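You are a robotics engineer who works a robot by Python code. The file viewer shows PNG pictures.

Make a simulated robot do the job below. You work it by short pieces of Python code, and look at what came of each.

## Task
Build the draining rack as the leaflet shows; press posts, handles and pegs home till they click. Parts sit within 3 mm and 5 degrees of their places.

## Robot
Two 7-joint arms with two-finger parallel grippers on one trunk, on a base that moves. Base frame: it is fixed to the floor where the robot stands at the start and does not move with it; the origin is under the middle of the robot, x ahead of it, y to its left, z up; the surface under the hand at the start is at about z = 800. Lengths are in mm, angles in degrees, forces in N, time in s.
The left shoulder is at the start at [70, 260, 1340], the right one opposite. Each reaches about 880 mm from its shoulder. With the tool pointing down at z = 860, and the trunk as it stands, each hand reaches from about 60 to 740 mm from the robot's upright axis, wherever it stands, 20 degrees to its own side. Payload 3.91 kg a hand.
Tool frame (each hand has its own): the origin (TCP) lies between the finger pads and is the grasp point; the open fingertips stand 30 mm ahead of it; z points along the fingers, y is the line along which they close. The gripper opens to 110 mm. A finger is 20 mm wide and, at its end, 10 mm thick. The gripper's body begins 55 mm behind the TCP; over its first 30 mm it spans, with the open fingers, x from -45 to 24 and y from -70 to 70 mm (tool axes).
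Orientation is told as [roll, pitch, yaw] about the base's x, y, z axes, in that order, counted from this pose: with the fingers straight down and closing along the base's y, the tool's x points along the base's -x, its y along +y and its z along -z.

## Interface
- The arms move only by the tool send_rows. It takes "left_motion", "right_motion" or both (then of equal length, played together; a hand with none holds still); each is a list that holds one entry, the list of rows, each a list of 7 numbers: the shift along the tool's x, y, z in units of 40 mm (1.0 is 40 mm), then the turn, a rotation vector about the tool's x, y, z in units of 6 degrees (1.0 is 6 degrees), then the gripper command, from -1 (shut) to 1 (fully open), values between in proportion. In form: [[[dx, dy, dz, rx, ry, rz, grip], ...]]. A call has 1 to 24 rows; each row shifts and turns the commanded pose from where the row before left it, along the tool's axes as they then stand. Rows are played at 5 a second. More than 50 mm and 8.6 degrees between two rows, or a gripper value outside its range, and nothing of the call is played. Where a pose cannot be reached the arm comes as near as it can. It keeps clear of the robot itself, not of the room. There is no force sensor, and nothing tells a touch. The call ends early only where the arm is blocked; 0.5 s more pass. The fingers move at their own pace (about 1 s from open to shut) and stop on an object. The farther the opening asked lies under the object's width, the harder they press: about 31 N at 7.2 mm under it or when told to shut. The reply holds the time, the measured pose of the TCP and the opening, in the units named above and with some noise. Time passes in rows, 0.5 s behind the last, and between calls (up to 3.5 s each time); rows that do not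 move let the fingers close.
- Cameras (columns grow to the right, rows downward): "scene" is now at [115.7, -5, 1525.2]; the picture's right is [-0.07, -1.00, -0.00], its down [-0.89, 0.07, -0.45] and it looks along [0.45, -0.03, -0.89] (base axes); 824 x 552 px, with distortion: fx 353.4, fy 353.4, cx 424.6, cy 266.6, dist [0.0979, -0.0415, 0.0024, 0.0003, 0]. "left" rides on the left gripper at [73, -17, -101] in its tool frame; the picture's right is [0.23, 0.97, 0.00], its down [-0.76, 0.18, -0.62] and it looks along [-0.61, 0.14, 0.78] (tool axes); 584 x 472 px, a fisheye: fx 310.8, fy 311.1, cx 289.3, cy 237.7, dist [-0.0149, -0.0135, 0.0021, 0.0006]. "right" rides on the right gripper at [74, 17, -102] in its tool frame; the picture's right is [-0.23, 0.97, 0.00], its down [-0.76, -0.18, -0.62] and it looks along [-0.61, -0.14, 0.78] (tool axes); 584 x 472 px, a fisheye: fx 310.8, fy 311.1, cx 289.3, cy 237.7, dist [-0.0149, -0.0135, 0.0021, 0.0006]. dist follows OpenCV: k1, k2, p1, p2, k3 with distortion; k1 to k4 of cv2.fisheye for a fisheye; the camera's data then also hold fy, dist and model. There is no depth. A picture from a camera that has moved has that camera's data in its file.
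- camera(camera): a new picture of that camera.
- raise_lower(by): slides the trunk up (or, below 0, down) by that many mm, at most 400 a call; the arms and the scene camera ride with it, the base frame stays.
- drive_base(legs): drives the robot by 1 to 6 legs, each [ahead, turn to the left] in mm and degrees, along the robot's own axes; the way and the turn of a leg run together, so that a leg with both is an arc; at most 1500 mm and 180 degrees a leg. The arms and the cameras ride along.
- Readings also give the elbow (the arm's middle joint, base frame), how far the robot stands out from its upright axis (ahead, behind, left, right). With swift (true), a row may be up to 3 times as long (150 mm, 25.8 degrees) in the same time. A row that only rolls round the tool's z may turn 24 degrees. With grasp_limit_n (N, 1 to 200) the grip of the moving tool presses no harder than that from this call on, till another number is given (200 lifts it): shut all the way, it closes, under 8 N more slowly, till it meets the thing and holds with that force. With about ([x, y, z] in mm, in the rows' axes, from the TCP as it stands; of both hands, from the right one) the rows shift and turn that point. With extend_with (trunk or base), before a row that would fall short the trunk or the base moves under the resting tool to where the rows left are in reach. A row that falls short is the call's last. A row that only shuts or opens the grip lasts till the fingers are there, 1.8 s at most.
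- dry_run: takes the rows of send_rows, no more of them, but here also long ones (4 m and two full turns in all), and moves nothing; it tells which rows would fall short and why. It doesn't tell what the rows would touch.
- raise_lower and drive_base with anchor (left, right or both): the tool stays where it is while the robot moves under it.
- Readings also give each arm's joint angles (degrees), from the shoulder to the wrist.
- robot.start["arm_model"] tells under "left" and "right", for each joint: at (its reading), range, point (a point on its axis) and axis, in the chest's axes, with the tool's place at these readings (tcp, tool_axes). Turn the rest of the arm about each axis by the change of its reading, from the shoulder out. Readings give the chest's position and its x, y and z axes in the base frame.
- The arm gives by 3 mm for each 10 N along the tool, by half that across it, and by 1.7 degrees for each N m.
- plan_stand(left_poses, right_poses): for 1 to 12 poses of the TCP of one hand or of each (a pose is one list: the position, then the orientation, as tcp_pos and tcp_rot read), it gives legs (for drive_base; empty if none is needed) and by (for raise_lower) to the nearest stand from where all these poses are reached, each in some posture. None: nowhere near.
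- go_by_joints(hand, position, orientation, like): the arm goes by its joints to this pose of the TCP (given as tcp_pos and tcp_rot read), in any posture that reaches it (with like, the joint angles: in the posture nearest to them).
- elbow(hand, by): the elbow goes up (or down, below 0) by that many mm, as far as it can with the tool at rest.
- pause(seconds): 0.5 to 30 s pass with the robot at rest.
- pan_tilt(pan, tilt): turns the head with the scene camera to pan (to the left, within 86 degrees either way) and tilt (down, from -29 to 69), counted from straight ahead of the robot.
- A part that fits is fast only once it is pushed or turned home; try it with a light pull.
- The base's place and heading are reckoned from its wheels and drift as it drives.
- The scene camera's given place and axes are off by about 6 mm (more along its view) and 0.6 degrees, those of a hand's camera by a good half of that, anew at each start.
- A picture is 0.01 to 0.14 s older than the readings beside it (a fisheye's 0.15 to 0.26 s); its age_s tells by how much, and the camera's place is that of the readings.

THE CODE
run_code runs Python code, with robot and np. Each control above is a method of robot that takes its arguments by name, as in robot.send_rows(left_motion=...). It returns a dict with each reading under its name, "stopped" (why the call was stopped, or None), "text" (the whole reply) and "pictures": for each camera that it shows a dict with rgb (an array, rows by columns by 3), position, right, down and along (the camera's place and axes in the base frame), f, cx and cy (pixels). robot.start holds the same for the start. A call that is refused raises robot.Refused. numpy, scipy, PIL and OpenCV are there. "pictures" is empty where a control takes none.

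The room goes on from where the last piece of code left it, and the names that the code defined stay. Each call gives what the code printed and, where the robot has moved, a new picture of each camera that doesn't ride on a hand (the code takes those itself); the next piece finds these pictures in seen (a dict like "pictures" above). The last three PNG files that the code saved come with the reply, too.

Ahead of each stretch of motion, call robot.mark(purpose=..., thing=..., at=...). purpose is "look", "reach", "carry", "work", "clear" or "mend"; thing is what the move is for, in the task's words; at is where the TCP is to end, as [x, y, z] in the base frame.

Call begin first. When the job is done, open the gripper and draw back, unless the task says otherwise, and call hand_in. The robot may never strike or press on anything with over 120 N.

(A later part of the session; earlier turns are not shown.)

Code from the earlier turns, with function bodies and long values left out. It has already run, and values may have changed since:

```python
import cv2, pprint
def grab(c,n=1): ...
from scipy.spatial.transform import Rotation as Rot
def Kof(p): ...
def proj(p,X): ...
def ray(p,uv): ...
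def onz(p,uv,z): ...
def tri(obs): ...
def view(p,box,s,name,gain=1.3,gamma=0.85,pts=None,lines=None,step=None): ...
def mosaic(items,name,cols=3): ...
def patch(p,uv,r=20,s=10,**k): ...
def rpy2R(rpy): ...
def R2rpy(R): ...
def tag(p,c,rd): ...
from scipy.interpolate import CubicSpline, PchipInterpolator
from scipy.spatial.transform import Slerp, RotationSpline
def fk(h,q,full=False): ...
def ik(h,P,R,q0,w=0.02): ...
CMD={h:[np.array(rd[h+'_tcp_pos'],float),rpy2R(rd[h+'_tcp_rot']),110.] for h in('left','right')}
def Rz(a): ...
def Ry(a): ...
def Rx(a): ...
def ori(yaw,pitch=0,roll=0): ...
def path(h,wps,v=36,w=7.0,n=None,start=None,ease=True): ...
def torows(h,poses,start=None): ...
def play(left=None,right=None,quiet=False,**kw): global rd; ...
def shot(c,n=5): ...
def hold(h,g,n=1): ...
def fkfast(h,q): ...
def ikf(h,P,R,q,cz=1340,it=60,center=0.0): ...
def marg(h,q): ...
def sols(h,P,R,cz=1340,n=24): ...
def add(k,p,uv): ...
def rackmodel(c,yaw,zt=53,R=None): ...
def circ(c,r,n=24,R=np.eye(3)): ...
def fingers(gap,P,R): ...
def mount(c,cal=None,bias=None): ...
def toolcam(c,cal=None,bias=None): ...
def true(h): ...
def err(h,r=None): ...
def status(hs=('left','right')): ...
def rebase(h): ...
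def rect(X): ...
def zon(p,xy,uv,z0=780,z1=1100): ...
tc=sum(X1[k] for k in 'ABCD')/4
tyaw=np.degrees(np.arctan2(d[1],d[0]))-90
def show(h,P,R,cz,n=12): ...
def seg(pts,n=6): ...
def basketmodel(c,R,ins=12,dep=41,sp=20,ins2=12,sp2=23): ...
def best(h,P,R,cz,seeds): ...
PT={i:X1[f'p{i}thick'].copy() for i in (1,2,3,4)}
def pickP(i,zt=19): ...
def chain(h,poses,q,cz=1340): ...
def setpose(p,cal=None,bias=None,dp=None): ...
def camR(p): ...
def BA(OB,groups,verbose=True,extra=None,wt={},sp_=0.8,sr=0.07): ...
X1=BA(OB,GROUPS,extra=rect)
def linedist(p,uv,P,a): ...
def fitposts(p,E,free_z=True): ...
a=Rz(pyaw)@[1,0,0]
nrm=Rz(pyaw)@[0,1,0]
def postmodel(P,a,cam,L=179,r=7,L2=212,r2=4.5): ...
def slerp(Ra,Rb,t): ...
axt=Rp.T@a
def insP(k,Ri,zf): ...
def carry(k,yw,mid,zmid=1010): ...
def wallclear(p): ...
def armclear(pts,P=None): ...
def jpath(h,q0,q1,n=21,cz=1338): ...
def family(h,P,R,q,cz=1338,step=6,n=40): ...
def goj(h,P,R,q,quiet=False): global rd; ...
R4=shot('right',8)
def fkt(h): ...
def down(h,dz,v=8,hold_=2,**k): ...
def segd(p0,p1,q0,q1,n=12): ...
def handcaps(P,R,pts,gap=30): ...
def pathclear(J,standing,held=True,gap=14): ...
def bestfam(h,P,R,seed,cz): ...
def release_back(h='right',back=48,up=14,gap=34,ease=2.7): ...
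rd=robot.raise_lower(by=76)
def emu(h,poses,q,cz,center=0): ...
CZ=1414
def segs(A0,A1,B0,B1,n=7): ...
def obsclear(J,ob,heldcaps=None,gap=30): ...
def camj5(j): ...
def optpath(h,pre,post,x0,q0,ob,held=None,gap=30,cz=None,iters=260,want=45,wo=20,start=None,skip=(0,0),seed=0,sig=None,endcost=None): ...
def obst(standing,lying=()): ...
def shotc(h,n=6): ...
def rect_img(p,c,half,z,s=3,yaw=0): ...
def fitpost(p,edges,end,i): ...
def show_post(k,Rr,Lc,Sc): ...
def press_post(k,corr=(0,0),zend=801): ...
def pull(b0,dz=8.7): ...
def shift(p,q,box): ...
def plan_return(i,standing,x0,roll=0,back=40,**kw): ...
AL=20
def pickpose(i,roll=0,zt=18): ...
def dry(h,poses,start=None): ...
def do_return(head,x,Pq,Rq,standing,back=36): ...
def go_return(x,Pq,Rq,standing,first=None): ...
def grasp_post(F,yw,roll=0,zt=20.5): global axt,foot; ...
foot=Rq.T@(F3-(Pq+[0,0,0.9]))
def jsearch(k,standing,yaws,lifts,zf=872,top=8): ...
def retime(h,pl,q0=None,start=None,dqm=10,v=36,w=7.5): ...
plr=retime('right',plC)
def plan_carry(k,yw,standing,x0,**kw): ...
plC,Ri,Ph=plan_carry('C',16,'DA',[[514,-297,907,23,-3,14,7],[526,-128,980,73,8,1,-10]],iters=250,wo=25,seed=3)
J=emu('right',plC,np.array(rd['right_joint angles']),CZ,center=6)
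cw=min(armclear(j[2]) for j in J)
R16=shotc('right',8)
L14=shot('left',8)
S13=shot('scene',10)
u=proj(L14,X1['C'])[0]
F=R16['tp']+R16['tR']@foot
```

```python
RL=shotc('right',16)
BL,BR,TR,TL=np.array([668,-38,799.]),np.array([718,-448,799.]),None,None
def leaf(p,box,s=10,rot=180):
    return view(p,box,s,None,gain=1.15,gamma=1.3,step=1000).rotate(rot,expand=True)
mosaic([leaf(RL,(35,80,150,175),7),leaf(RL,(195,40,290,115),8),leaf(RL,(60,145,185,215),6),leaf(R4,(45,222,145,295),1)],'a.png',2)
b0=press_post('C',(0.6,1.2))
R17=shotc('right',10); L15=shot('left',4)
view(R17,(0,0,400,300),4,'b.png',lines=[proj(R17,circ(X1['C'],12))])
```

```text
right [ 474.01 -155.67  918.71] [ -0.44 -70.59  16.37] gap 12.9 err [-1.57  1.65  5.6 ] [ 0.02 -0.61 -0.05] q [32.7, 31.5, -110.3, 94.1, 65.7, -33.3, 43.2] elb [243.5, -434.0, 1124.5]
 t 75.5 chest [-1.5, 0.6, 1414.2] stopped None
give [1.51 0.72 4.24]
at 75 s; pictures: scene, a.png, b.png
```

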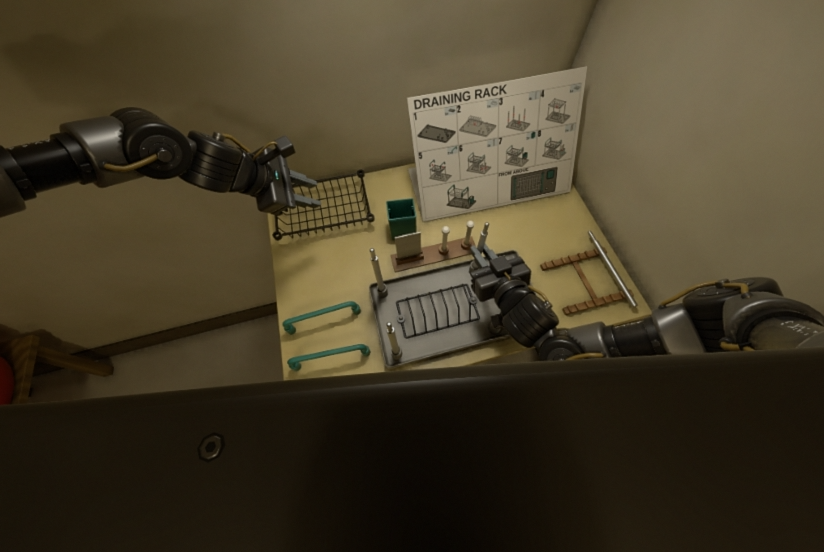

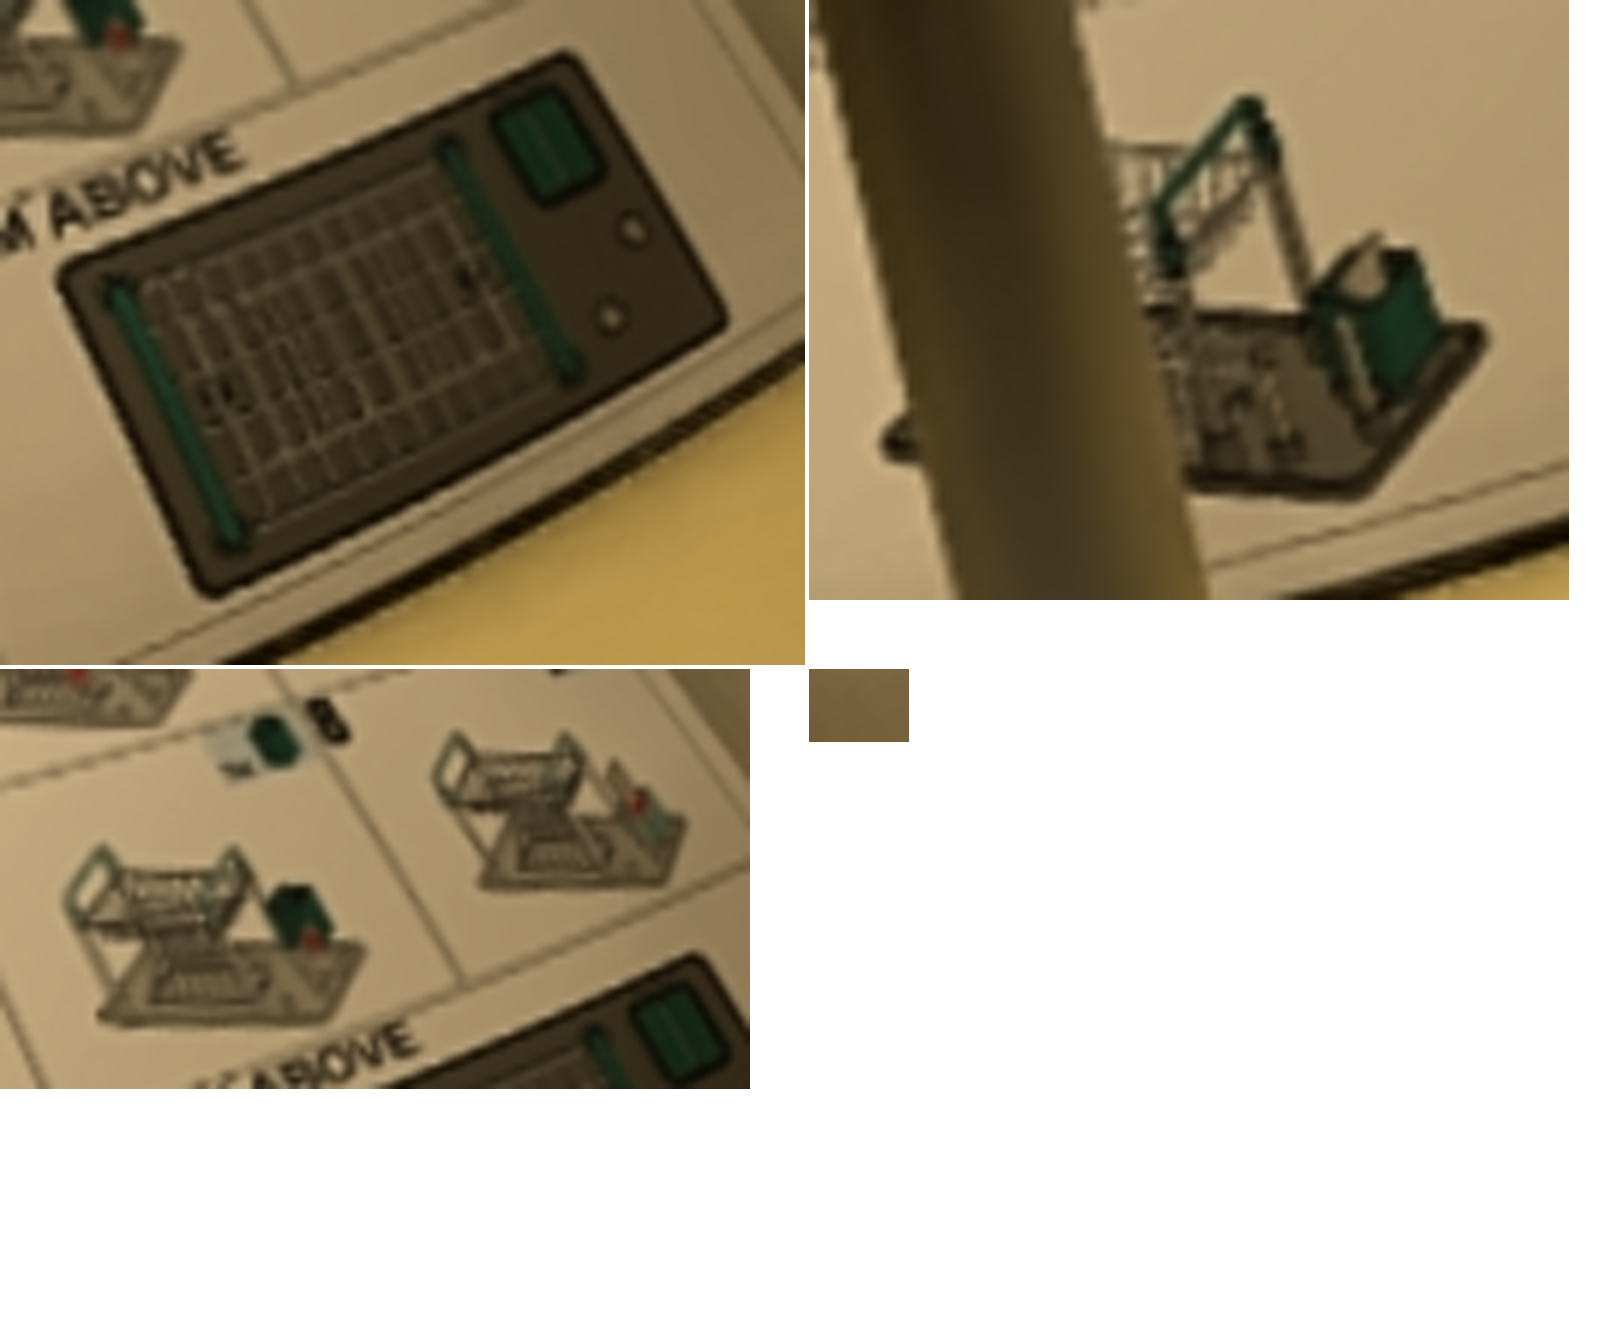

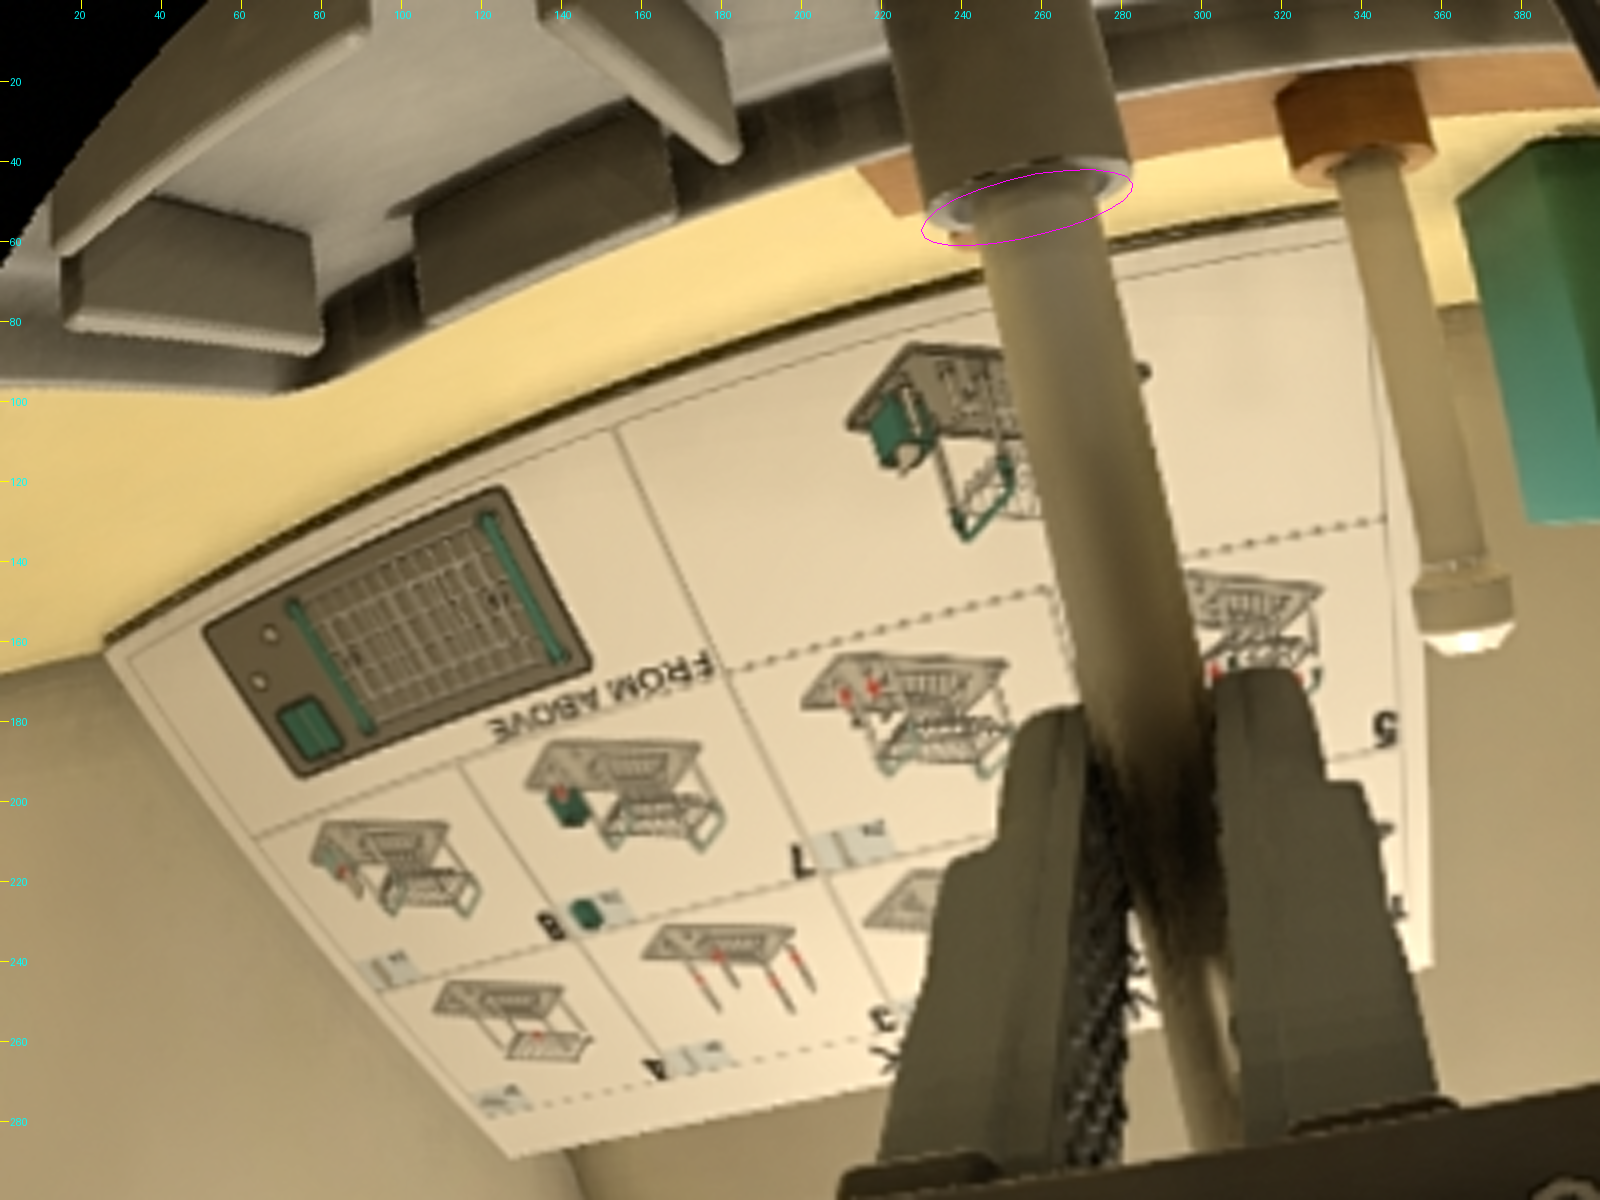

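```python
pull(b0,7.6)
R18=shotc('right',4); L16=shot('left',4)
print('rim shift in hand camera',shift(R17,R18,(226,30,288,62)),'peg',shift(R17,R18,(345,130,385,170)),'| socket in left camera',shift(L15,L16,(468,0,500,26)),'peg holder',shift(L15,L16,(415,12,445,40)))
```

```text
reading-cmd [ 0.42  0.22 -1.21] fk-cmd [-0.33  0.39 -0.86]
give [ 0.27  0.71 -1.17]
rim shift in hand camera [0.02 0.02] peg [-0.23 -0.25] | socket in left camera [ 0.76 -0.02] peg holder [0.99 0.11]
at 76 s; pictures: scene
```

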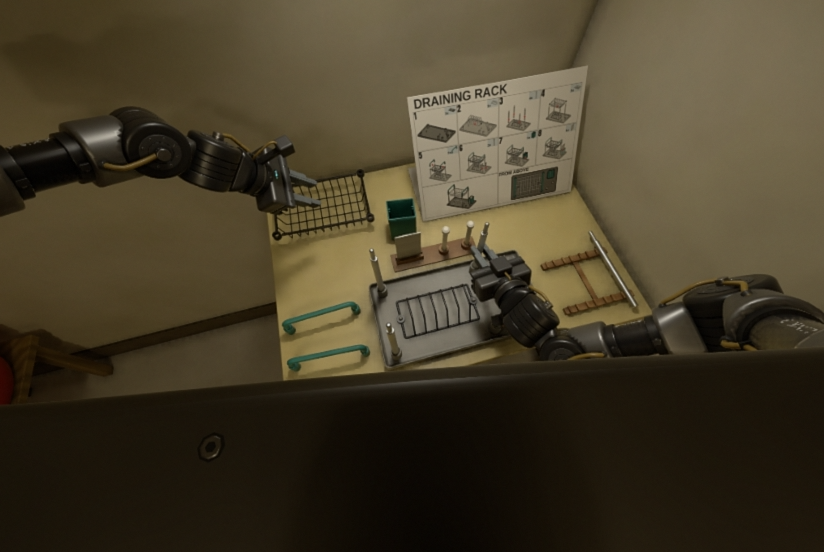

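```python
P,R,_=CMD['right']; Pn=P-[0,0,2.7]; hd=R[:,2].copy(); hd[2]=0; hd/=np.linalg.norm(hd); Pb=Pn-hd*38+[0,0,16]
qR=np.array(rd['right_joint angles']); Jb=emu('right',[(Pn-hd*15,R,30),(Pb,R,30)],qR,CZ); qb=Jb[-1][3]; print(qb.round(0),armclear(Jb[-1][2]))
print(' '.join(f'{q[0]:.0f}/{q[2]:.0f}/z{p[3][2]:.0f}:{armclear(p):.0f}' for q,p in family('right',Pb,R,qb,cz=CZ,step=12)))
for roll in (10,20):
    Pq,Rq=pickpose(4,roll,22); Pq=Pq-2.6*nrm
    for dz in (0,38):
        for seed in ([25,15,0,65,5,-100,-20],[65,31,-108,45,-72,7,95]):
            print(roll,dz,' '.join(f'{q[0]:.0f}/{q[2]:.0f}/{q[4]:.0f}/{q[5]:.0f}:c{armclear(p):.0f},j{np.linalg.norm(Pq+[0,0,dz]+Rq@[78,18,-110]-p[4]):.0f}' for q,p in family('right',Pq+[0,0,dz],Rq,seed,cz=CZ,step=12)[::3]))
```

```text
[  31.   34. -113.  102.   73.  -33.   35.] 34.158526202454354
36/-122/z1134:45 31/-113/z1126:34 26/-105/z1118:31 21/-96/z1110:33 15/-87/z1102:38 10/-78/z1094:46 5/-70/z1086:57 0/-61/z1079:72 -5/-53/z1072:90 -9/-45/z1065:111 -12/-37/z1060:136 -15/-29/z1055:164 -18/-22/z1052:194 -19/-15/z1050:226 -21/-8/z1049:259 -21/-1/z1050:268 -21/6/z1053:270 -20/13/z1057:271 -18/20/z1063:273
10 0 54/59/71/-21:c47,j174 49/40/71/-41:c47,j167 42/17/69/-64:c47,j148 34/-1/59/-83:c47,j121 28/-6/38/-92:c47,j94 25/-3/12/-95:c47,j77 25/2/-15/-94:c47,j75 28/3/-41/-91:c24,j88 36/-8/-60/-81:c1,j113 44/-30/-69/-63:c-3,j140 51/-55/-71/-42:c9,j160 56/-77/-71/-22:c29,j171
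10 0 68/-145/-51/24:c47,j164 62/-123/-65/13:c47,j173 57/-102/-71/-1:c47,j177
10 38 41/9/83/-73:c47,j150 35/-11/76/-93:c47,j122 29/-15/56/-101:c47,j95 24/-9/30/-103:c47,j76 23/-0/3/-103:c47,j65 24/8/-25/-103:c45,j65 28/13/-52/-102:c17,j78 34/8/-73/-96:c-8,j103 41/-13/-82/-78:c-17,j132
10 38 75/-143/-54/20:c47,j167 68/-120/-68/6:c47,j175 61/-95/-78/-11:c40,j178 54/-69/-83/-32:c14,j172
20 0 69/138/22/29:c81,j155 63/117/43/23:c81,j163 56/95/59/12:c81,j172 51/72/69/-5:c80,j177 46/48/74/-25:c80,j173 41/23/73/-48:c80,j159 35/0/69/-70:c80,j135 29/-15/56/-86:c80,j106 24/-17/33/-92:c80,j83 23/-13/6/-94:c80,j75 24/-9/-21/-93:c70,j82 28/-10/-47/-90:c43,j101 36/-23/-64/-79:c28,j128 45/-45/-72/-60:c32,j153 51/-71/-74/-39:c50,j170 57/-97/-73/-18:c77,j178 62/-122/-67/1:c80,j177 67/-146/-55/15:c80,j169
20 0 68/-147/-54/16:c80,j168 62/-123/-67/1:c80,j176 57/-98/-73/-17:c78,j178 52/-72/-74/-38:c52,j170 45/-47/-72/-59:c32,j154 37/-24/-65/-78:c27,j130 29/-10/-48/-89:c42,j102 24/-9/-23/-93:c69,j82 23/-13/5/-94:c80,j75 24/-17/32/-93:c80,j82 28/-16/55/-87:c80,j104 34/-1/69/-71:c80,j134 41/22/73/-49:c80,j158 46/46/74/-27:c80,j173 50/71/70/-6:c80,j177
20 38 34/-16/83/-86:c80,j127 29/-27/67/-99:c80,j97 24/-23/42/-101:c80,j76 22/-15/15/-101:c80,j66 21/-6/-13/-101:c79,j67 24/0/-40/-101:c52,j79 29/1/-65/-99:c27,j101 37/-12/-82/-88:c14,j129
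20 38 74/-145/-58/11:c80,j171 67/-120/-71/-4:c75,j178 60/-95/-79/-22:c70,j179
at 76 s; pictures: none, as the robot has not moved
```

```python
ROLL=13
Pq,Rq=pickpose(4,ROLL,22); Pq=Pq-2.6*nrm
ob=obst('DAC')+[(PT[4],PT[4]+a*212,7)]+[(np.r_[X1[j][:2],806],np.r_[X1[j][:2],818],11) for j in 'EF']
def tips(P,R,gap=30): return min((P+R@[x,y,30])[2] for x in(-10,10) for y in(-gap/2-10,gap/2+10))
for back,up in ((38,16),(55,25)):
    Pb=Pn-hd*back+[0,0,up]; qb=emu('right',[(Pn-hd*15,R,30),(Pb,R,30)],qR,CZ)[-1][3]
    for dz in (40,60):
        for q,p in family('right',Pq+[0,0,dz],Rq,[25,15,0,65,5,-100,-20],cz=CZ,step=12)[::2]:
            J=jpath('right',qb,q,21,CZ); oc=obsclear(J,ob,None,30)
            print(back,dz,q.round(0),'wall',round(min(armclear(j[2]) for j in J)),'obs',round(oc[0]),round(oc[1:-1].min()),oc[1:-1].argmin(),'tipz',round(min(tips(j[0],j[1]) for j in J)),'cj',round(min(camj5(j) for j in J)),'m',round(marg('right',q)))
```

```text
38 40 [ 36.  11. -10.  38.  81. -88. -92.] wall 34 obs 21 -17 0 tipz 840 cj 117 m 3
38 40 [ 32.  16. -19.  46.  72. -98. -79.] wall 34 obs 21 -14 0 tipz 840 cj 104 m 12
38 40 [  28.   18.  -19.   54.   57. -102.  -63.] wall 34 obs 21 -11 0 tipz 840 cj 91 m 13
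38 40 [  25.   19.  -15.   60.   40. -103.  -48.] wall 34 obs 21 -8 0 tipz 840 cj 79 m 12
38 40 [  23.   19.   -9.   63.   22. -103.  -34.] wall 34 obs 21 -14 1 tipz 840 cj 69 m 12
38 40 [  22.   19.   -3.   65.    4. -103.  -20.] wall 34 obs 21 -20 1 tipz 840 cj 64 m 12
38 40 [  22.   18.    2.   64.  -15. -103.   -6.] wall 34 obs 21 -24 4 tipz 840 cj 64 m 12
38 40 [  24.   18.    7.   62.  -33. -103.    8.] wall 34 obs 21 -30 4 tipz 840 cj 69 m 12
38 40 [  27.   19.   10.   56.  -51. -102.   22.] wall 25 obs 21 -37 4 tipz 840 cj 80 m 13
38 40 [  31.   20.   10.   49.  -67. -100.   38.] wall 8 obs 21 -31 4 tipz 840 cj 94 m 15
38 40 [ 35.  23.   2.  41. -78. -93.  52.] wall -5 obs 21 -24 4 tipz 839 cj 113 m 6
38 60 [  33.   19.  -28.   47.   81. -107.  -84.] wall 34 obs 21 -11 0 tipz 860 cj 98 m 3
38 60 [  29.   21.  -26.   56.   66. -108.  -69.] wall 34 obs 21 -9 0 tipz 860 cj 89 m 7
38 60 [  26.   22.  -20.   62.   49. -108.  -54.] wall 34 obs 21 -8 0 tipz 860 cj 79 m 7
38 60 [  23.   21.  -14.   66.   31. -107.  -41.] wall 34 obs 21 -10 1 tipz 860 cj 69 m 8
38 60 [  22.   20.   -7.   69.   13. -106.  -27.] wall 34 obs 21 -17 1 tipz 860 cj 62 m 9
38 60 [  22.   19.    0.   69.   -6. -106.  -14.] wall 34 obs 21 -23 5 tipz 860 cj 59 m 9
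38 60 [  23.   18.    7.   67.  -24. -107.   -1.] wall 34 obs 21 -27 5 tipz 860 cj 60 m 8
38 60 [  25.   17.   13.   64.  -43. -107.   13.] wall 34 obs 21 -32 4 tipz 860 cj 67 m 8
38 60 [  28.   17.   17.   58.  -60. -108.   27.] wall 19 obs 21 -33 4 tipz 860 cj 77 m 7
38 60 [  32.   18.   18.   50.  -76. -108.   42.] wall 3 obs 21 -26 3 tipz 860 cj 91 m 7
55 40 [ 36.  11. -10.  38.  81. -88. -92.] wall 28 obs 36 -3 0 tipz 840 cj 118 m 3
55 40 [ 32.  16. -19.  46.  72. -98. -79.] wall 28 obs 36 3 0 tipz 840 cj 105 m 12
55 40 [  28.   18.  -19.   54.   57. -102.  -63.] wall 28 obs 36 -1 1 tipz 840 cj 92 m 13
55 40 [  25.   19.  -15.   60.   40. -103.  -48.] wall 28 obs 36 -7 1 tipz 840 cj 79 m 12
55 40 [  23.   19.   -9.   63.   22. -103.  -34.] wall 28 obs 36 -13 1 tipz 840 cj 69 m 12
55 40 [  22.   19.   -3.   65.    4. -103.  -20.] wall 28 obs 36 -16 1 tipz 840 cj 64 m 12
55 40 [  22.   18.    2.   64.  -15. -103.   -6.] wall 28 obs 36 -24 5 tipz 840 cj 64 m 12
55 40 [  24.   18.    7.   62.  -33. -103.    8.] wall 28 obs 36 -28 5 tipz 840 cj 69 m 12
55 40 [  27.   19.   10.   56.  -51. -102.   22.] wall 25 obs 36 -25 4 tipz 840 cj 80 m 13
55 40 [  31.   20.   10.   49.  -67. -100.   38.] wall 8 obs 36 -30 4 tipz 840 cj 94 m 15
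55 40 [ 35.  23.   2.  41. -78. -93.  52.] wall -5 obs 36 -26 4 tipz 840 cj 113 m 6
55 60 [  33.   19.  -28.   47.   81. -107.  -84.] wall 28 obs 36 5 0 tipz 860 cj 99 m 3
55 60 [  29.   21.  -26.   56.   66. -108.  -69.] wall 28 obs 36 5 1 tipz 860 cj 89 m 7
55 60 [  26.   22.  -20.   62.   49. -108.  -54.] wall 28 obs 36 -3 1 tipz 860 cj 79 m 7
55 60 [  23.   21.  -14.   66.   31. -107.  -41.] wall 28 obs 36 -9 1 tipz 860 cj 69 m 8
55 60 [  22.   20.   -7.   69.   13. -106.  -27.] wall 28 obs 36 -14 1 tipz 860 cj 62 m 9
55 60 [  22.   19.    0.   69.   -6. -106.  -14.] wall 28 obs 36 -21 5 tipz 860 cj 59 m 9
55 60 [  23.   18.    7.   67.  -24. -107.   -1.] wall 28 obs 36 -31 5 tipz 860 cj 60 m 8
55 60 [  25.   17.   13.   64.  -43. -107.   13.] wall 28 obs 36 -31 5 tipz 860 cj 67 m 8
55 60 [  28.   17.   17.   58.  -60. -108.   27.] wall 19 obs 36 -29 4 tipz 860 cj 77 m 7
55 60 [  32.   18.   18.   50.  -76. -108.   42.] wall 3 obs 36 -37 4 tipz 860 cj 91 m 7
at 76 s; pictures: none, as the robot has not moved
```

```python
Pb=Pn-hd*42+[0,0,16]; stb=[Pb,R,30]; qb=emu('right',[(Pn-hd*15,R,30),(Pb,R,30)],qR,CZ)[-1][3]
best_=[]
for sd,x0 in enumerate(([[440,-215,940,8,0,0,-20],[480,-320,935,45,0,0,-30],[490,-430,900,85,0,0,-8]],[[440,-215,950,8,0,0,-10],[520,-260,960,50,0,0,0],[520,-390,920,85,0,0,0]])):
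    pl,J,x=optpath('right',[],[(Pq+[0,0,40],Rq,28)],x0,qb,ob,gap=30,skip=(0,1),start=stb,iters=450,want=35,wo=22,seed=sd)
    for j in J[::2]: print(j[0].round(0),R2rpy(j[1]).round(0),j[3].round(0),j[2][3].round(0),round(armclear(j[2])),round(camj5(j)),round(tips(j[0],j[1])))
    best_.append((pl,J,x))
```

```text
33.4 {'n': 20, 'wall': 37, 'obs': 25, 'marg': 0, 'e': np.float64(0.0), 'cj': 125, 'dq': 14, 'qend': array([  51.,   -1.,   60.,   39.,   81.,  -22., -125.])} [[417.0, -225.0, 941.0, 0.0, 1.0, 22.0, -38.0], [485.0, -350.0, 889.0, 37.0, -15.0, 25.0, -28.0], [495.0, -420.0, 885.0, 77.0, -4.0, 18.0, -1.0]]
[ 432. -170.  935.] [  1. -69.  12.] [  30.   34. -112.  104.   76.  -35.   32.] [ 223. -446. 1121.] 37 155 915
[ 421. -182.  939.] [  3. -62.  -1.] [  23.   31. -102.  109.   84.  -44.   21.] [ 196. -428. 1098.] 59 143 916
[ 417. -202.  941.] [  2. -55. -12.] [  7.  24. -74. 112.  84. -48.   3.] [ 122. -388. 1060.] 114 135 915
[ 417. -227.  941.] [ -1. -48. -21.] [ -3.  10. -47. 113.  84. -49. -19.] [  69. -300. 1037.] 210 133 913
[ 436. -267.  925.] [ -9. -35. -14.] [ -1.   1. -27. 109.  84. -60. -44.] [  93. -250. 1035.] 254 125 892
[ 469. -316.  900.] [-15. -22. -10.] [ 10. -10.  -3.  94.  83. -61. -71.] [ 165. -194. 1052.] 247 138 863
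[ 486. -357.  888.] [-18.  -8.  -7.] [ 25. -17.  24.  79.  83. -49. -96.] [ 252. -160. 1096.] 197 161 851
[ 492. -383.  887.] [-15.   4.   1.] [  39.  -17.   45.   68.   84.  -38. -117.] [ 320. -172. 1142.] 153 175 851
[ 495. -414.  886.] [-11.  15.   9.] [  50.  -10.   59.   50.   84.  -25. -128.] [ 369. -222. 1183.] 108 180 850
[ 486. -465.  878.] [-13.  19.   8.] [  51.   -3.   60.   40.   81.  -22. -125.] [ 374. -270. 1187.] 66 179 842
48.9 {'n': 24, 'wall': 13, 'obs': 22, 'marg': 7, 'e': np.float64(0.0), 'cj': 156, 'dq': 13, 'qend': array([  65.,   30., -110.,   45.,  -73.,   -3.,  100.])} [[441.0, -193.0, 858.0, 27.0, -3.0, -1.0, 14.0], [595.0, -283.0, 892.0, 19.0, -8.0, 11.0, 6.0], [553.0, -303.0, 953.0, 78.0, 11.0, 3.0, -14.0]]
[ 435. -170.  922.] [ -2. -67.  19.] [  32.   35. -114.  102.   70.  -34.   37.] [ 230. -452. 1128.] 31 157 900
[ 437. -180.  874.] [ -7. -56.  28.] [  37.   37. -116.   98.   52.  -40.   49.] [ 250. -463. 1149.] 22 157 847
[ 452. -204.  859.] [ -8. -45.  32.] [  44.   40. -115.   99.   27.  -44.   63.] [ 275. -482. 1184.] 13 160 828
[ 511. -237.  869.] [ -8. -43.  30.] [  50.   42. -111.   94.   12.  -40.   75.] [ 294. -490. 1211.] 16 168 837
[ 571. -267.  881.] [ -8. -41.  28.] [  55.   41. -107.   86.   -0.  -33.   82.] [ 313. -488. 1232.] 15 173 850
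[ 593. -287.  902.] [ -5. -33.  20.] [  60.   41. -102.   84.  -20.  -31.   96.] [ 331. -485. 1256.] 13 178 870
[ 583. -292.  925.] [ -1. -22.  12.] [ 65.  39. -97.  83. -44. -27. 113.] [ 352. -474. 1277.] 20 182 893
[ 568. -296.  945.] [ 1. -9.  4.] [ 68.  36. -94.  79. -61. -18. 125.] [ 371. -457. 1293.] 33 183 913
[ 551. -305.  952.] [ 0.  3. -2.] [ 71.  32. -94.  70. -73.  -8. 129.] [ 387. -435. 1300.] 51 180 922
[ 524. -359.  933.] [-6. 10.  3.] [  70.   31. -100.   64.  -77.   -7.  121.] [ 387. -431. 1296.] 55 179 899
[ 503. -418.  906.] [-10.  15.   6.] [  69.   32. -105.   56.  -76.   -6.  111.] [ 381. -434. 1283.] 54 178 871
[ 486. -467.  881.] [-13.  19.   7.] [  66.   31. -109.   47.  -74.   -4.  102.] [ 376. -428. 1266.] 60 178 845
at 76 s; pictures: none, as the robot has not moved
```

```python
robot.mark(purpose='clear',thing='post',at=Pb.tolist())
play(right=[[Pn,R,0],[Pn,R,30],[Pn-hd*16+[0,0,5],R,30],[Pb,R,30]])
pl4=retime('right',best_[0][0]); qR=np.array(rd['right_joint angles'])
for c in (0,5,12):
    J=emu('right',pl4,qR,CZ,center=c); print(c,len(pl4),'wall',round(min(armclear(j[2]) for j in J)),'obs',obsclear(J,ob,None,30).round(0),J[-1][3].round(0),max(j[4] for j in J))
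r=dry('right',pl4+path('right',[(Pq,Rq,28)],start=pl4[-1],v=20))
```

```text
right [ 435.4  -168.77  933.66] [ -0.51 -69.99  16.61] gap 29.5 err [ 0.19  0.13 -0.35] [-0.17 -0.03  0.13] q [28.4, 35.0, -109.4, 103.1, 71.0, -31.9, 33.6] elb [217.5, -453.3, 1123.5]
 t 77.9 chest [-0.1, -0.7, 1415.1] stopped None
0 24 wall 35 obs [27. 29. 32. 34. 37. 41. 47. 54. 63. 67. 59. 55. 57. 46. 30. 32. 46. 61. 61. 51. 40. 27. 25. 17.] [  51.   -1.   60.   39.   81.  -22. -124.] 0.04764000921088763
5 24 wall 35 obs [27. 29. 32. 34. 37. 41. 47. 54. 63. 67. 59. 55. 57. 48. 31. 34. 49. 64. 61. 51. 40. 27. 25. 17.] [  56.   -3.   80.   44.   74.   -5. -134.] 0.000119713883080228
12 24 wall 38 obs [27. 29. 32. 34. 37. 41. 47. 54. 63. 67. 59. 55. 57. 48. 33. 37. 51. 67. 61. 51. 40. 27. 25. 17.] [  60.   -4.   93.   49.   67.    5. -142.] 0.00023783680351065718
right hand would fall short: row 12, 13, 14, 15, 16, 17, 18, 19, 20, 21, 22, 23, 24 (row 12: the arm would meet the robot's body; short by 4.0 mm and 1.0 degrees; another posture of the arm reaches the last pose; with extend_with the robot looks for a place from which the rows are in reach)
at 78 s; pictures: scene
```

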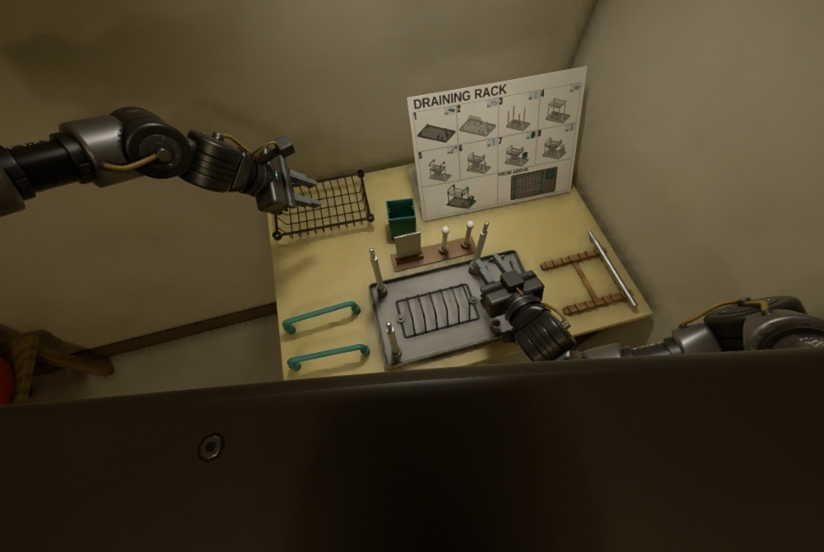

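```python
J=emu('right',pl4,qR,CZ,center=5)
for j in J[8:15]: print(j[3].round(0),j[2][3].round(0),round(np.hypot(*j[2][3][:2])))
def optpath(h,pre,post,x0,q0,ob,held=None,gap=30,cz=None,iters=260,want=45,wo=20,start=None,skip=(0,0),seed=0,endcost=None,rbody=300,center=2,wm=0.7,cjw=92):
    cz=cz or CZ; start=start or CMD[h]; Ra=pre[-1][1] if pre else start[1]; Rb_=post[0][1]; g=post[0][2]; rg=np.random.default_rng(seed)
    def mk(x):
        w=list(pre)
        for v in x.reshape(-1,7): w.append((v[:3],Rot.from_rotvec(np.radians(v[4:7])).as_matrix()@slerp(Ra,Rb_,float(np.clip(v[3]/100,0,1))),g))
        return path(h,w+list(post),start=start,v=36,w=7.5)
    def ev(x):
        pl=mk(x); J=emu(h,pl,q0,cz,center); cw=min(armclear(j[2]) for j in J) if h=='right' else 99; oc=obsclear(J,ob,held,gap); oc=oc[skip[0]:len(oc)-skip[1]].min()
        m=min(marg(h,j[3]) for j in J); e=max(j[4] for j in J); cj=min(camj5(j) for j in J); rb=min(np.hypot(*j[2][3][:2]) for j in J)
        dq=np.abs(np.diff([q0]+[j[3] for j in J],axis=0)).max()
        L=sum(np.linalg.norm(pl[i+1][0]-pl[i][0])/36+np.degrees(np.linalg.norm(cv2.Rodrigues(pl[i][1].T@pl[i+1][1])[0]))/7.5*0.7 for i in range(len(pl)-1))
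        c=L+1.0*max(0,want-cw)+2*max(0,wo-oc)+wm*max(0,8-m)+3*e+0.6*max(0,cjw-cj)+0.5*max(0,dq-13)+0.5*max(0,rbody-rb)+(endcost(J[-1]) if endcost else 0)
        return c,dict(n=len(pl),wall=round(cw),obs=round(oc),marg=round(m),e=round(e,1),cj=round(cj),rb=round(rb),dq=round(dq),qend=J[-1][3].round(0)),pl,J
    x=np.array(x0,float).ravel(); b=ev(x); S=np.tile([30,30,20,10,8,8,10],len(x)//7)
    for it in range(iters):
        y=x+S*rg.normal(size=len(x))*(rg.random(len(x))<0.3)*(1 if it<iters*0.6 else 0.4); c=ev(y)
        if c[0]<b[0]: x,b=y,c
    print(round(b[0],1),b[1],x.reshape(-1,7).round(0).tolist()); return b[2],b[3],x
best_=[]
for sd,x0 in enumerate(([[417,-225,941,0,1,15,-25],[485,-350,900,40,-10,10,-15],[495,-420,890,77,-4,5,0]],[[425,-225,941,0,1,5,-20],[480,-330,920,45,-10,0,-10],[495,-420,890,85,-4,0,0]])):
    pl,J,x=optpath('right',[],[(Pq+[0,0,40],Rq,28)],x0,qR,ob,gap=30,skip=(0,1),iters=400,want=35,wo=22,seed=sd,rbody=325)
    for j in J[::2]: print(j[0].round(0),R2rpy(j[1]).round(0),j[3].round(0),j[2][3].round(0),round(armclear(j[2])),round(camj5(j)),round(tips(j[0],j[1])))
    pl=retime('right',pl); dry('right',pl+path('right',[(Pq,Rq,28)],start=pl[-1],v=20)); best_.append((pl,J,x))
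```

```text
[-10.  -1. -30. 115.  69. -46. -27.] [  29. -236. 1037.] 238
[ -8.  -5. -23. 114.  70. -51. -37.] [  44. -212. 1038.] 217
[ -5.  -9. -16. 111.  73. -55. -48.] [  70. -195. 1040.] 207
[  0. -11.  -9. 106.  75. -57. -57.] [ 102. -184. 1044.] 210
[  6. -13.  -3. 100.  78. -58. -67.] [ 137. -176. 1050.] 223
[ 11. -14.   4.  94.  80. -58. -75.] [ 172. -171. 1059.] 243
[ 17. -15.  11.  87.  82. -55. -83.] [ 206. -167. 1072.] 266
35.9 {'n': 23, 'wall': 35, 'obs': 24, 'marg': 4, 'e': np.float64(0.0), 'cj': 73, 'rb': 342, 'dq': 16, 'qend': array([  25.,   18.,    9.,   59.,  -42., -102.,   15.])} [[424.0, -194.0, 930.0, 8.0, 0.0, 6.0, -33.0], [522.0, -334.0, 890.0, 42.0, -5.0, -18.0, -18.0], [512.0, -391.0, 882.0, 90.0, -3.0, 5.0, -0.0]]
[ 433. -169.  934.] [  1. -69.  13.] [  25.   34. -105.  104.   71.  -33.   31.] [ 202. -448. 1112.] 38 156 914
[ 426. -175.  933.] [  2. -64.  -1.] [ 15.  29. -89. 106.  77. -39.  18.] [ 158. -414. 1079.] 80 147 911
[ 424. -189.  931.] [  0. -59. -13.] [  2.  18. -67. 106.  80. -41.   2.] [  98. -350. 1046.] 155 143 907
[ 449. -232.  919.] [ -6. -55.  -9.] [  0.  19. -55. 105.  70. -45.   1.] [  91. -357. 1048.] 150 138 892
[ 491. -286.  903.] [-11. -52.  -3.] [  4.  27. -50.  99.  50. -50.  16.] [ 114. -409. 1068.] 94 136 874
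[ 522. -338.  889.] [-16. -47.   4.] [  7.  33. -44.  95.  27. -52.  30.] [ 132. -447. 1090.] 53 138 857
[ 521. -353.  887.] [-16. -32.   5.] [  8.  31. -29.  95.  -3. -66.  38.] [ 142. -441. 1088.] 57 130 851
[ 520. -361.  886.] [-16. -17.   6.] [ 11.  21. -10.  89. -29. -79.  36.] [ 165. -388. 1070.] 104 115 849
[ 517. -370.  885.] [-15.  -3.   7.] [ 17.  13.   1.  80. -39. -93.  28.] [ 206. -348. 1071.] 128 94 849
[ 513. -386.  883.] [-14.  12.   8.] [  24.   12.    4.   68.  -40. -103.   21.] [ 249. -338. 1088.] 112 78 846
[ 495. -443.  878.] [-14.  18.   8.] [  25.   16.    7.   61.  -41. -104.   17.] [ 253. -365. 1099.] 63 74 842
[ 483. -476.  876.] [-14.  19.   8.] [  25.   18.    9.   59.  -42. -102.   15.] [ 249. -383. 1103.] 35 74 840
every row is in reach
30.3 {'n': 17, 'wall': 36, 'obs': 23, 'marg': 3, 'e': np.float64(0.0), 'cj': 81, 'rb': 337, 'dq': 10, 'qend': array([  26.,   19.,  -16.,   59.,   45., -102.,  -52.])} [[392.0, -223.0, 889.0, 2.0, -17.0, 10.0, -22.0], [462.0, -272.0, 879.0, 42.0, -15.0, 0.0, -25.0], [499.0, -362.0, 882.0, 72.0, -11.0, -2.0, -7.0]]
[ 426. -174.  928.] [ -3. -68.  17.] [  24.   35. -105.  104.   72.  -32.   29.] [ 198. -451. 1112.] 36 156 907
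[ 399. -197.  905.] [-16. -61.  19.] [ 13.  31. -92. 104.  77. -37.  14.] [ 144. -429. 1082.] 68 148 879
[ 392. -222.  889.] [-27. -53.  18.] [  2.  24. -73. 101.  80. -40.  -4.] [  90. -384. 1056.] 124 143 858
[ 421. -246.  882.] [-23. -41.   7.] [  1.  17. -56. 100.  77. -53. -16.] [  93. -346. 1045.] 160 128 847
[ 463. -274.  879.] [-22. -29.  -1.] [  8.  10. -43.  91.  81. -66. -31.] [ 143. -305. 1044.] 190 114 842
[ 490. -322.  881.] [-22. -15.   3.] [ 14.  14. -38.  86.  73. -83. -37.] [ 184. -336. 1060.] 152 95 842
[ 498. -380.  881.] [-19.  -2.   6.] [ 18.  17. -28.  79.  59. -94. -42.] [ 207. -355. 1073.] 130 85 845
[ 492. -443.  878.] [-16.  13.   7.] [  23.   18.  -19.   66.   49. -101.  -49.] [ 237. -368. 1091.] 95 81 841
[ 483. -476.  876.] [-14.  19.   8.] [  26.   19.  -16.   59.   45. -102.  -52.] [ 252. -376. 1102.] 57 82 840
every row is in reach
at 78 s; pictures: scene
```

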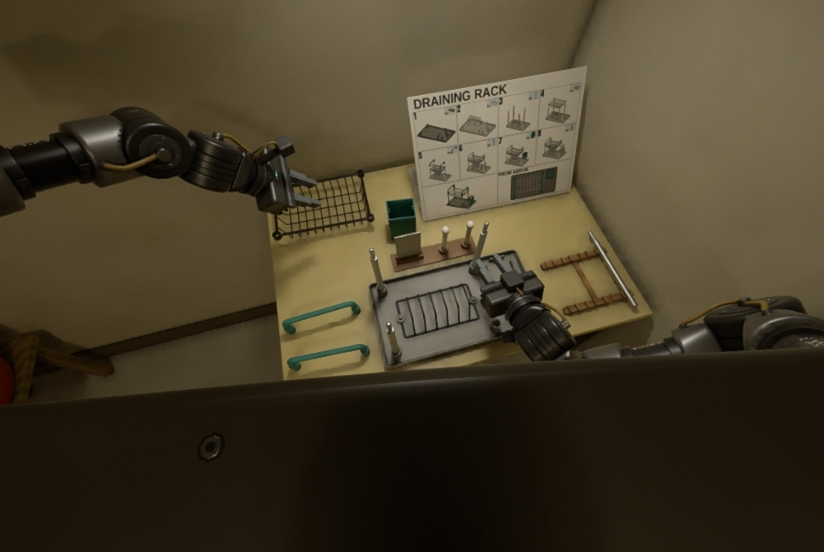

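```python
pl4=best_[1][0]
robot.mark(purpose='reach',thing='post',at=Pq.tolist())
play(right=pl4+[pl4[-1]]*2); print('fk-cmd',fkt('right')-CMD['right'][0],rd['stands out'])
R19=shotc('right',8)
view(R19,(160,0,460,320),4,'a.png',lines=postmodel(PT[4]-2.6*nrm,a,R19))
```

```text
right [ 482.26 -474.5   875.99] [-13.6   19.36   7.82] gap 28.6 err [-0.56  1.64 -0.08] [ 0.2  -0.08  0.14] q [24.6, 19.4, -15.0, 60.5, 39.9, -102.8, -48.1] elb [245.6, -377.4, 1101.0]
 t 82.3 chest [-0.9, 0.2, 1413.8] stopped None
fk-cmd [-0.62  1.44  0.22] [636.0, 284.0, 565.0, 516.0]
at 82 s; pictures: scene, a.png
```

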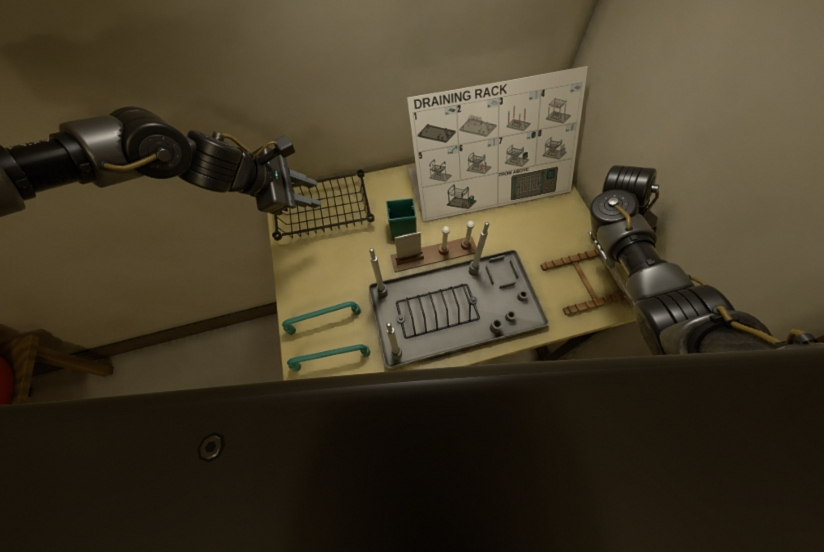

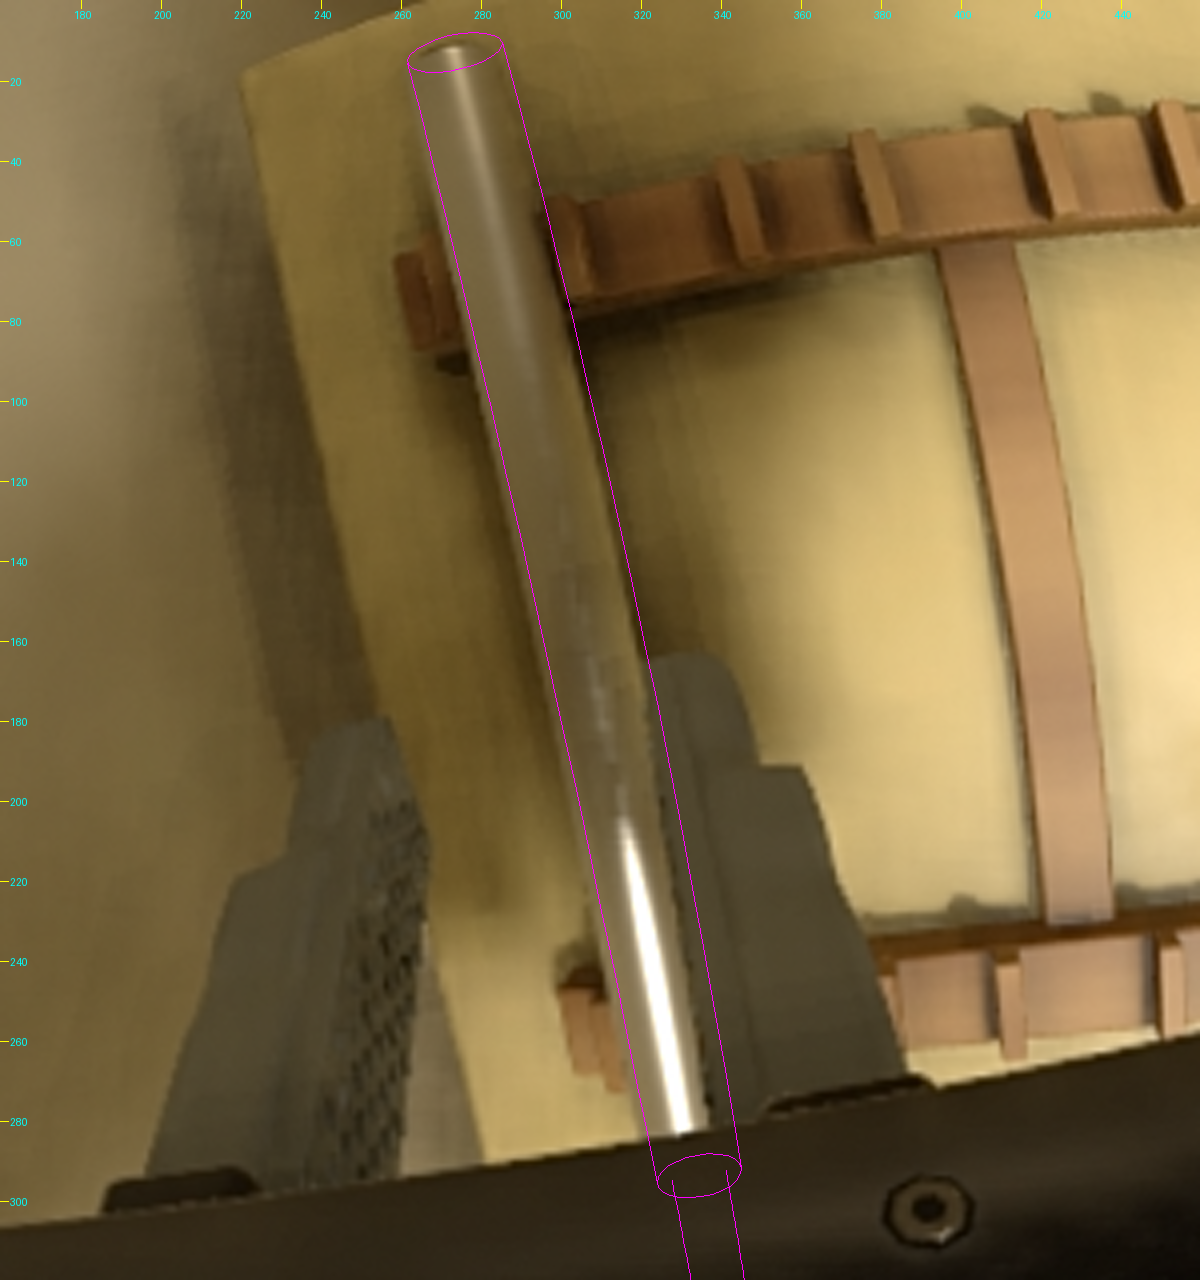

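```python
F4=PT[4]-3.0*nrm+1.2*a
Pq,Rq=grasp_post(F4,12.0,ROLL,zt=22.5); print(tips(Pq,Rq,25))
play(right=path('right',[(Pq,Rq,25)],v=16)+[[Pq,Rq,0]]*2); print('fk-cmd',fkt('right')-CMD['right'][0])
R20=shotc('right',6)
view(R20,(160,0,420,320),3.5,'a.png',lines=postmodel(F4,Rq@axt,R20))
plB,Ri,Ph=plan_carry('B',25,'DAC',[[470,-390,915,25,0,0,0],[380,-270,975,70,0,0,0]],iters=350,wo=25,seed=1,rbody=330,cjw=80)
```

```text
[ 484.37 -476.71  836.53] [98.67 -0.   58.41] [-0.94 -0.   -0.34]
800.6664883344359
right [ 483.65 -475.66  836.86] [-13.56  19.68   7.23] gap 12.8 err [-0.72  1.05  0.33] [ 0.2   0.24 -0.17] q [26.8, 15.3, -9.2, 49.1, 36.2, -92.4, -47.2] elb [261.7, -356.6, 1101.6]
 t 84.6 chest [-0.9, 0.3, 1413.8] stopped None
fk-cmd [-0.22 -0.07  0.53]
22.4 {'n': 18, 'wall': 56, 'obs': 30, 'marg': 11, 'e': np.float64(0.0), 'cj': 80, 'rb': 378, 'dq': 15, 'qend': array([-26.,  36., -40., 120.,  22., -11.,  12.])} [[494.0, -360.0, 927.0, 32.0, -4.0, 3.0, 3.0], [400.0, -252.0, 991.0, 58.0, -10.0, -7.0, 3.0]]
[ 483. -477.  849.] [-14.  19.   7.] [ 26.  17. -11.  53.  38. -96. -48.] [ 256. -362. 1099.] 56 foot [ 374. -505.  829.]
[ 485. -461.  889.] [-12.  13.  10.] [  21.   19.  -13.   71.   42. -103.  -50.] [ 225. -379. 1089.] 71 foot [ 380. -492.  855.]
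[ 492. -400.  912.] [-11.   3.  15.] [  16.   17.  -15.   86.   45. -103.  -50.] [ 198. -365. 1073.] 121 foot [ 397. -437.  859.]
[ 490. -342.  938.] [-11.  -9.  19.] [ 11.  15. -17. 100.  48. -99. -49.] [ 168. -349. 1058.] 142 foot [ 410. -382.  866.]
[ 454. -298.  969.] [-13. -20.  23.] [  3.  18. -24. 117.  51. -94. -43.] [ 116. -365. 1052.] 137 foot [ 392. -338.  881.]
[ 408. -259.  989.] [-16. -32.  28.] [ -6.  23. -34. 130.  50. -81. -34.] [  58. -394. 1059.] 120 foot [ 368. -299.  890.]
[ 399. -251.  991.] [-17. -35.  30.] [-15.  12. -17. 131.  25. -76. -29.] [   0. -328. 1047.] 197 foot [ 365. -291.  889.]
[ 393. -246.  991.] [-17. -37.  30.] [-17.  17. -17. 132.  11. -72. -11.] [  -8. -363. 1057.] 165 foot [ 362. -283.  887.]
[ 365. -221.  990.] [-13. -47.  30.] [-24.  22. -19. 133.   6. -56.   0.] [ -50. -390. 1078.] 147 foot [ 350. -246.  879.]
[ 340. -201.  989.] [ -8. -58.  29.] [-31.  23. -20. 131.   5. -36.   4.] [ -87. -401. 1098.] 143 foot [ 342. -210.  875.]
[ 328. -191.  986.] [ -1. -69.  26.] [-34.  26. -21. 126.   4. -17.   8.] [-100. -414. 1111.] 133 foot [ 346. -184.  873.]
[ 328. -191.  960.] [  0. -70.  25.] [-33.  25. -21. 120.   4. -11.   9.] [ -97. -410. 1108.] 136 foot [ 347. -182.  847.]
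23 [125. 132. 138. 139. 123. 105.  96.  84.  73.  65.  58.  56.  55.  54.  53.  49.  46.  43.  39.  33.  30.  15.   4.]
press [-31.  23. -22. 111.   3.  -3.   8.] 146 [83. 72. 61.]
every row is in reach
at 85 s; pictures: scene, a.png
```

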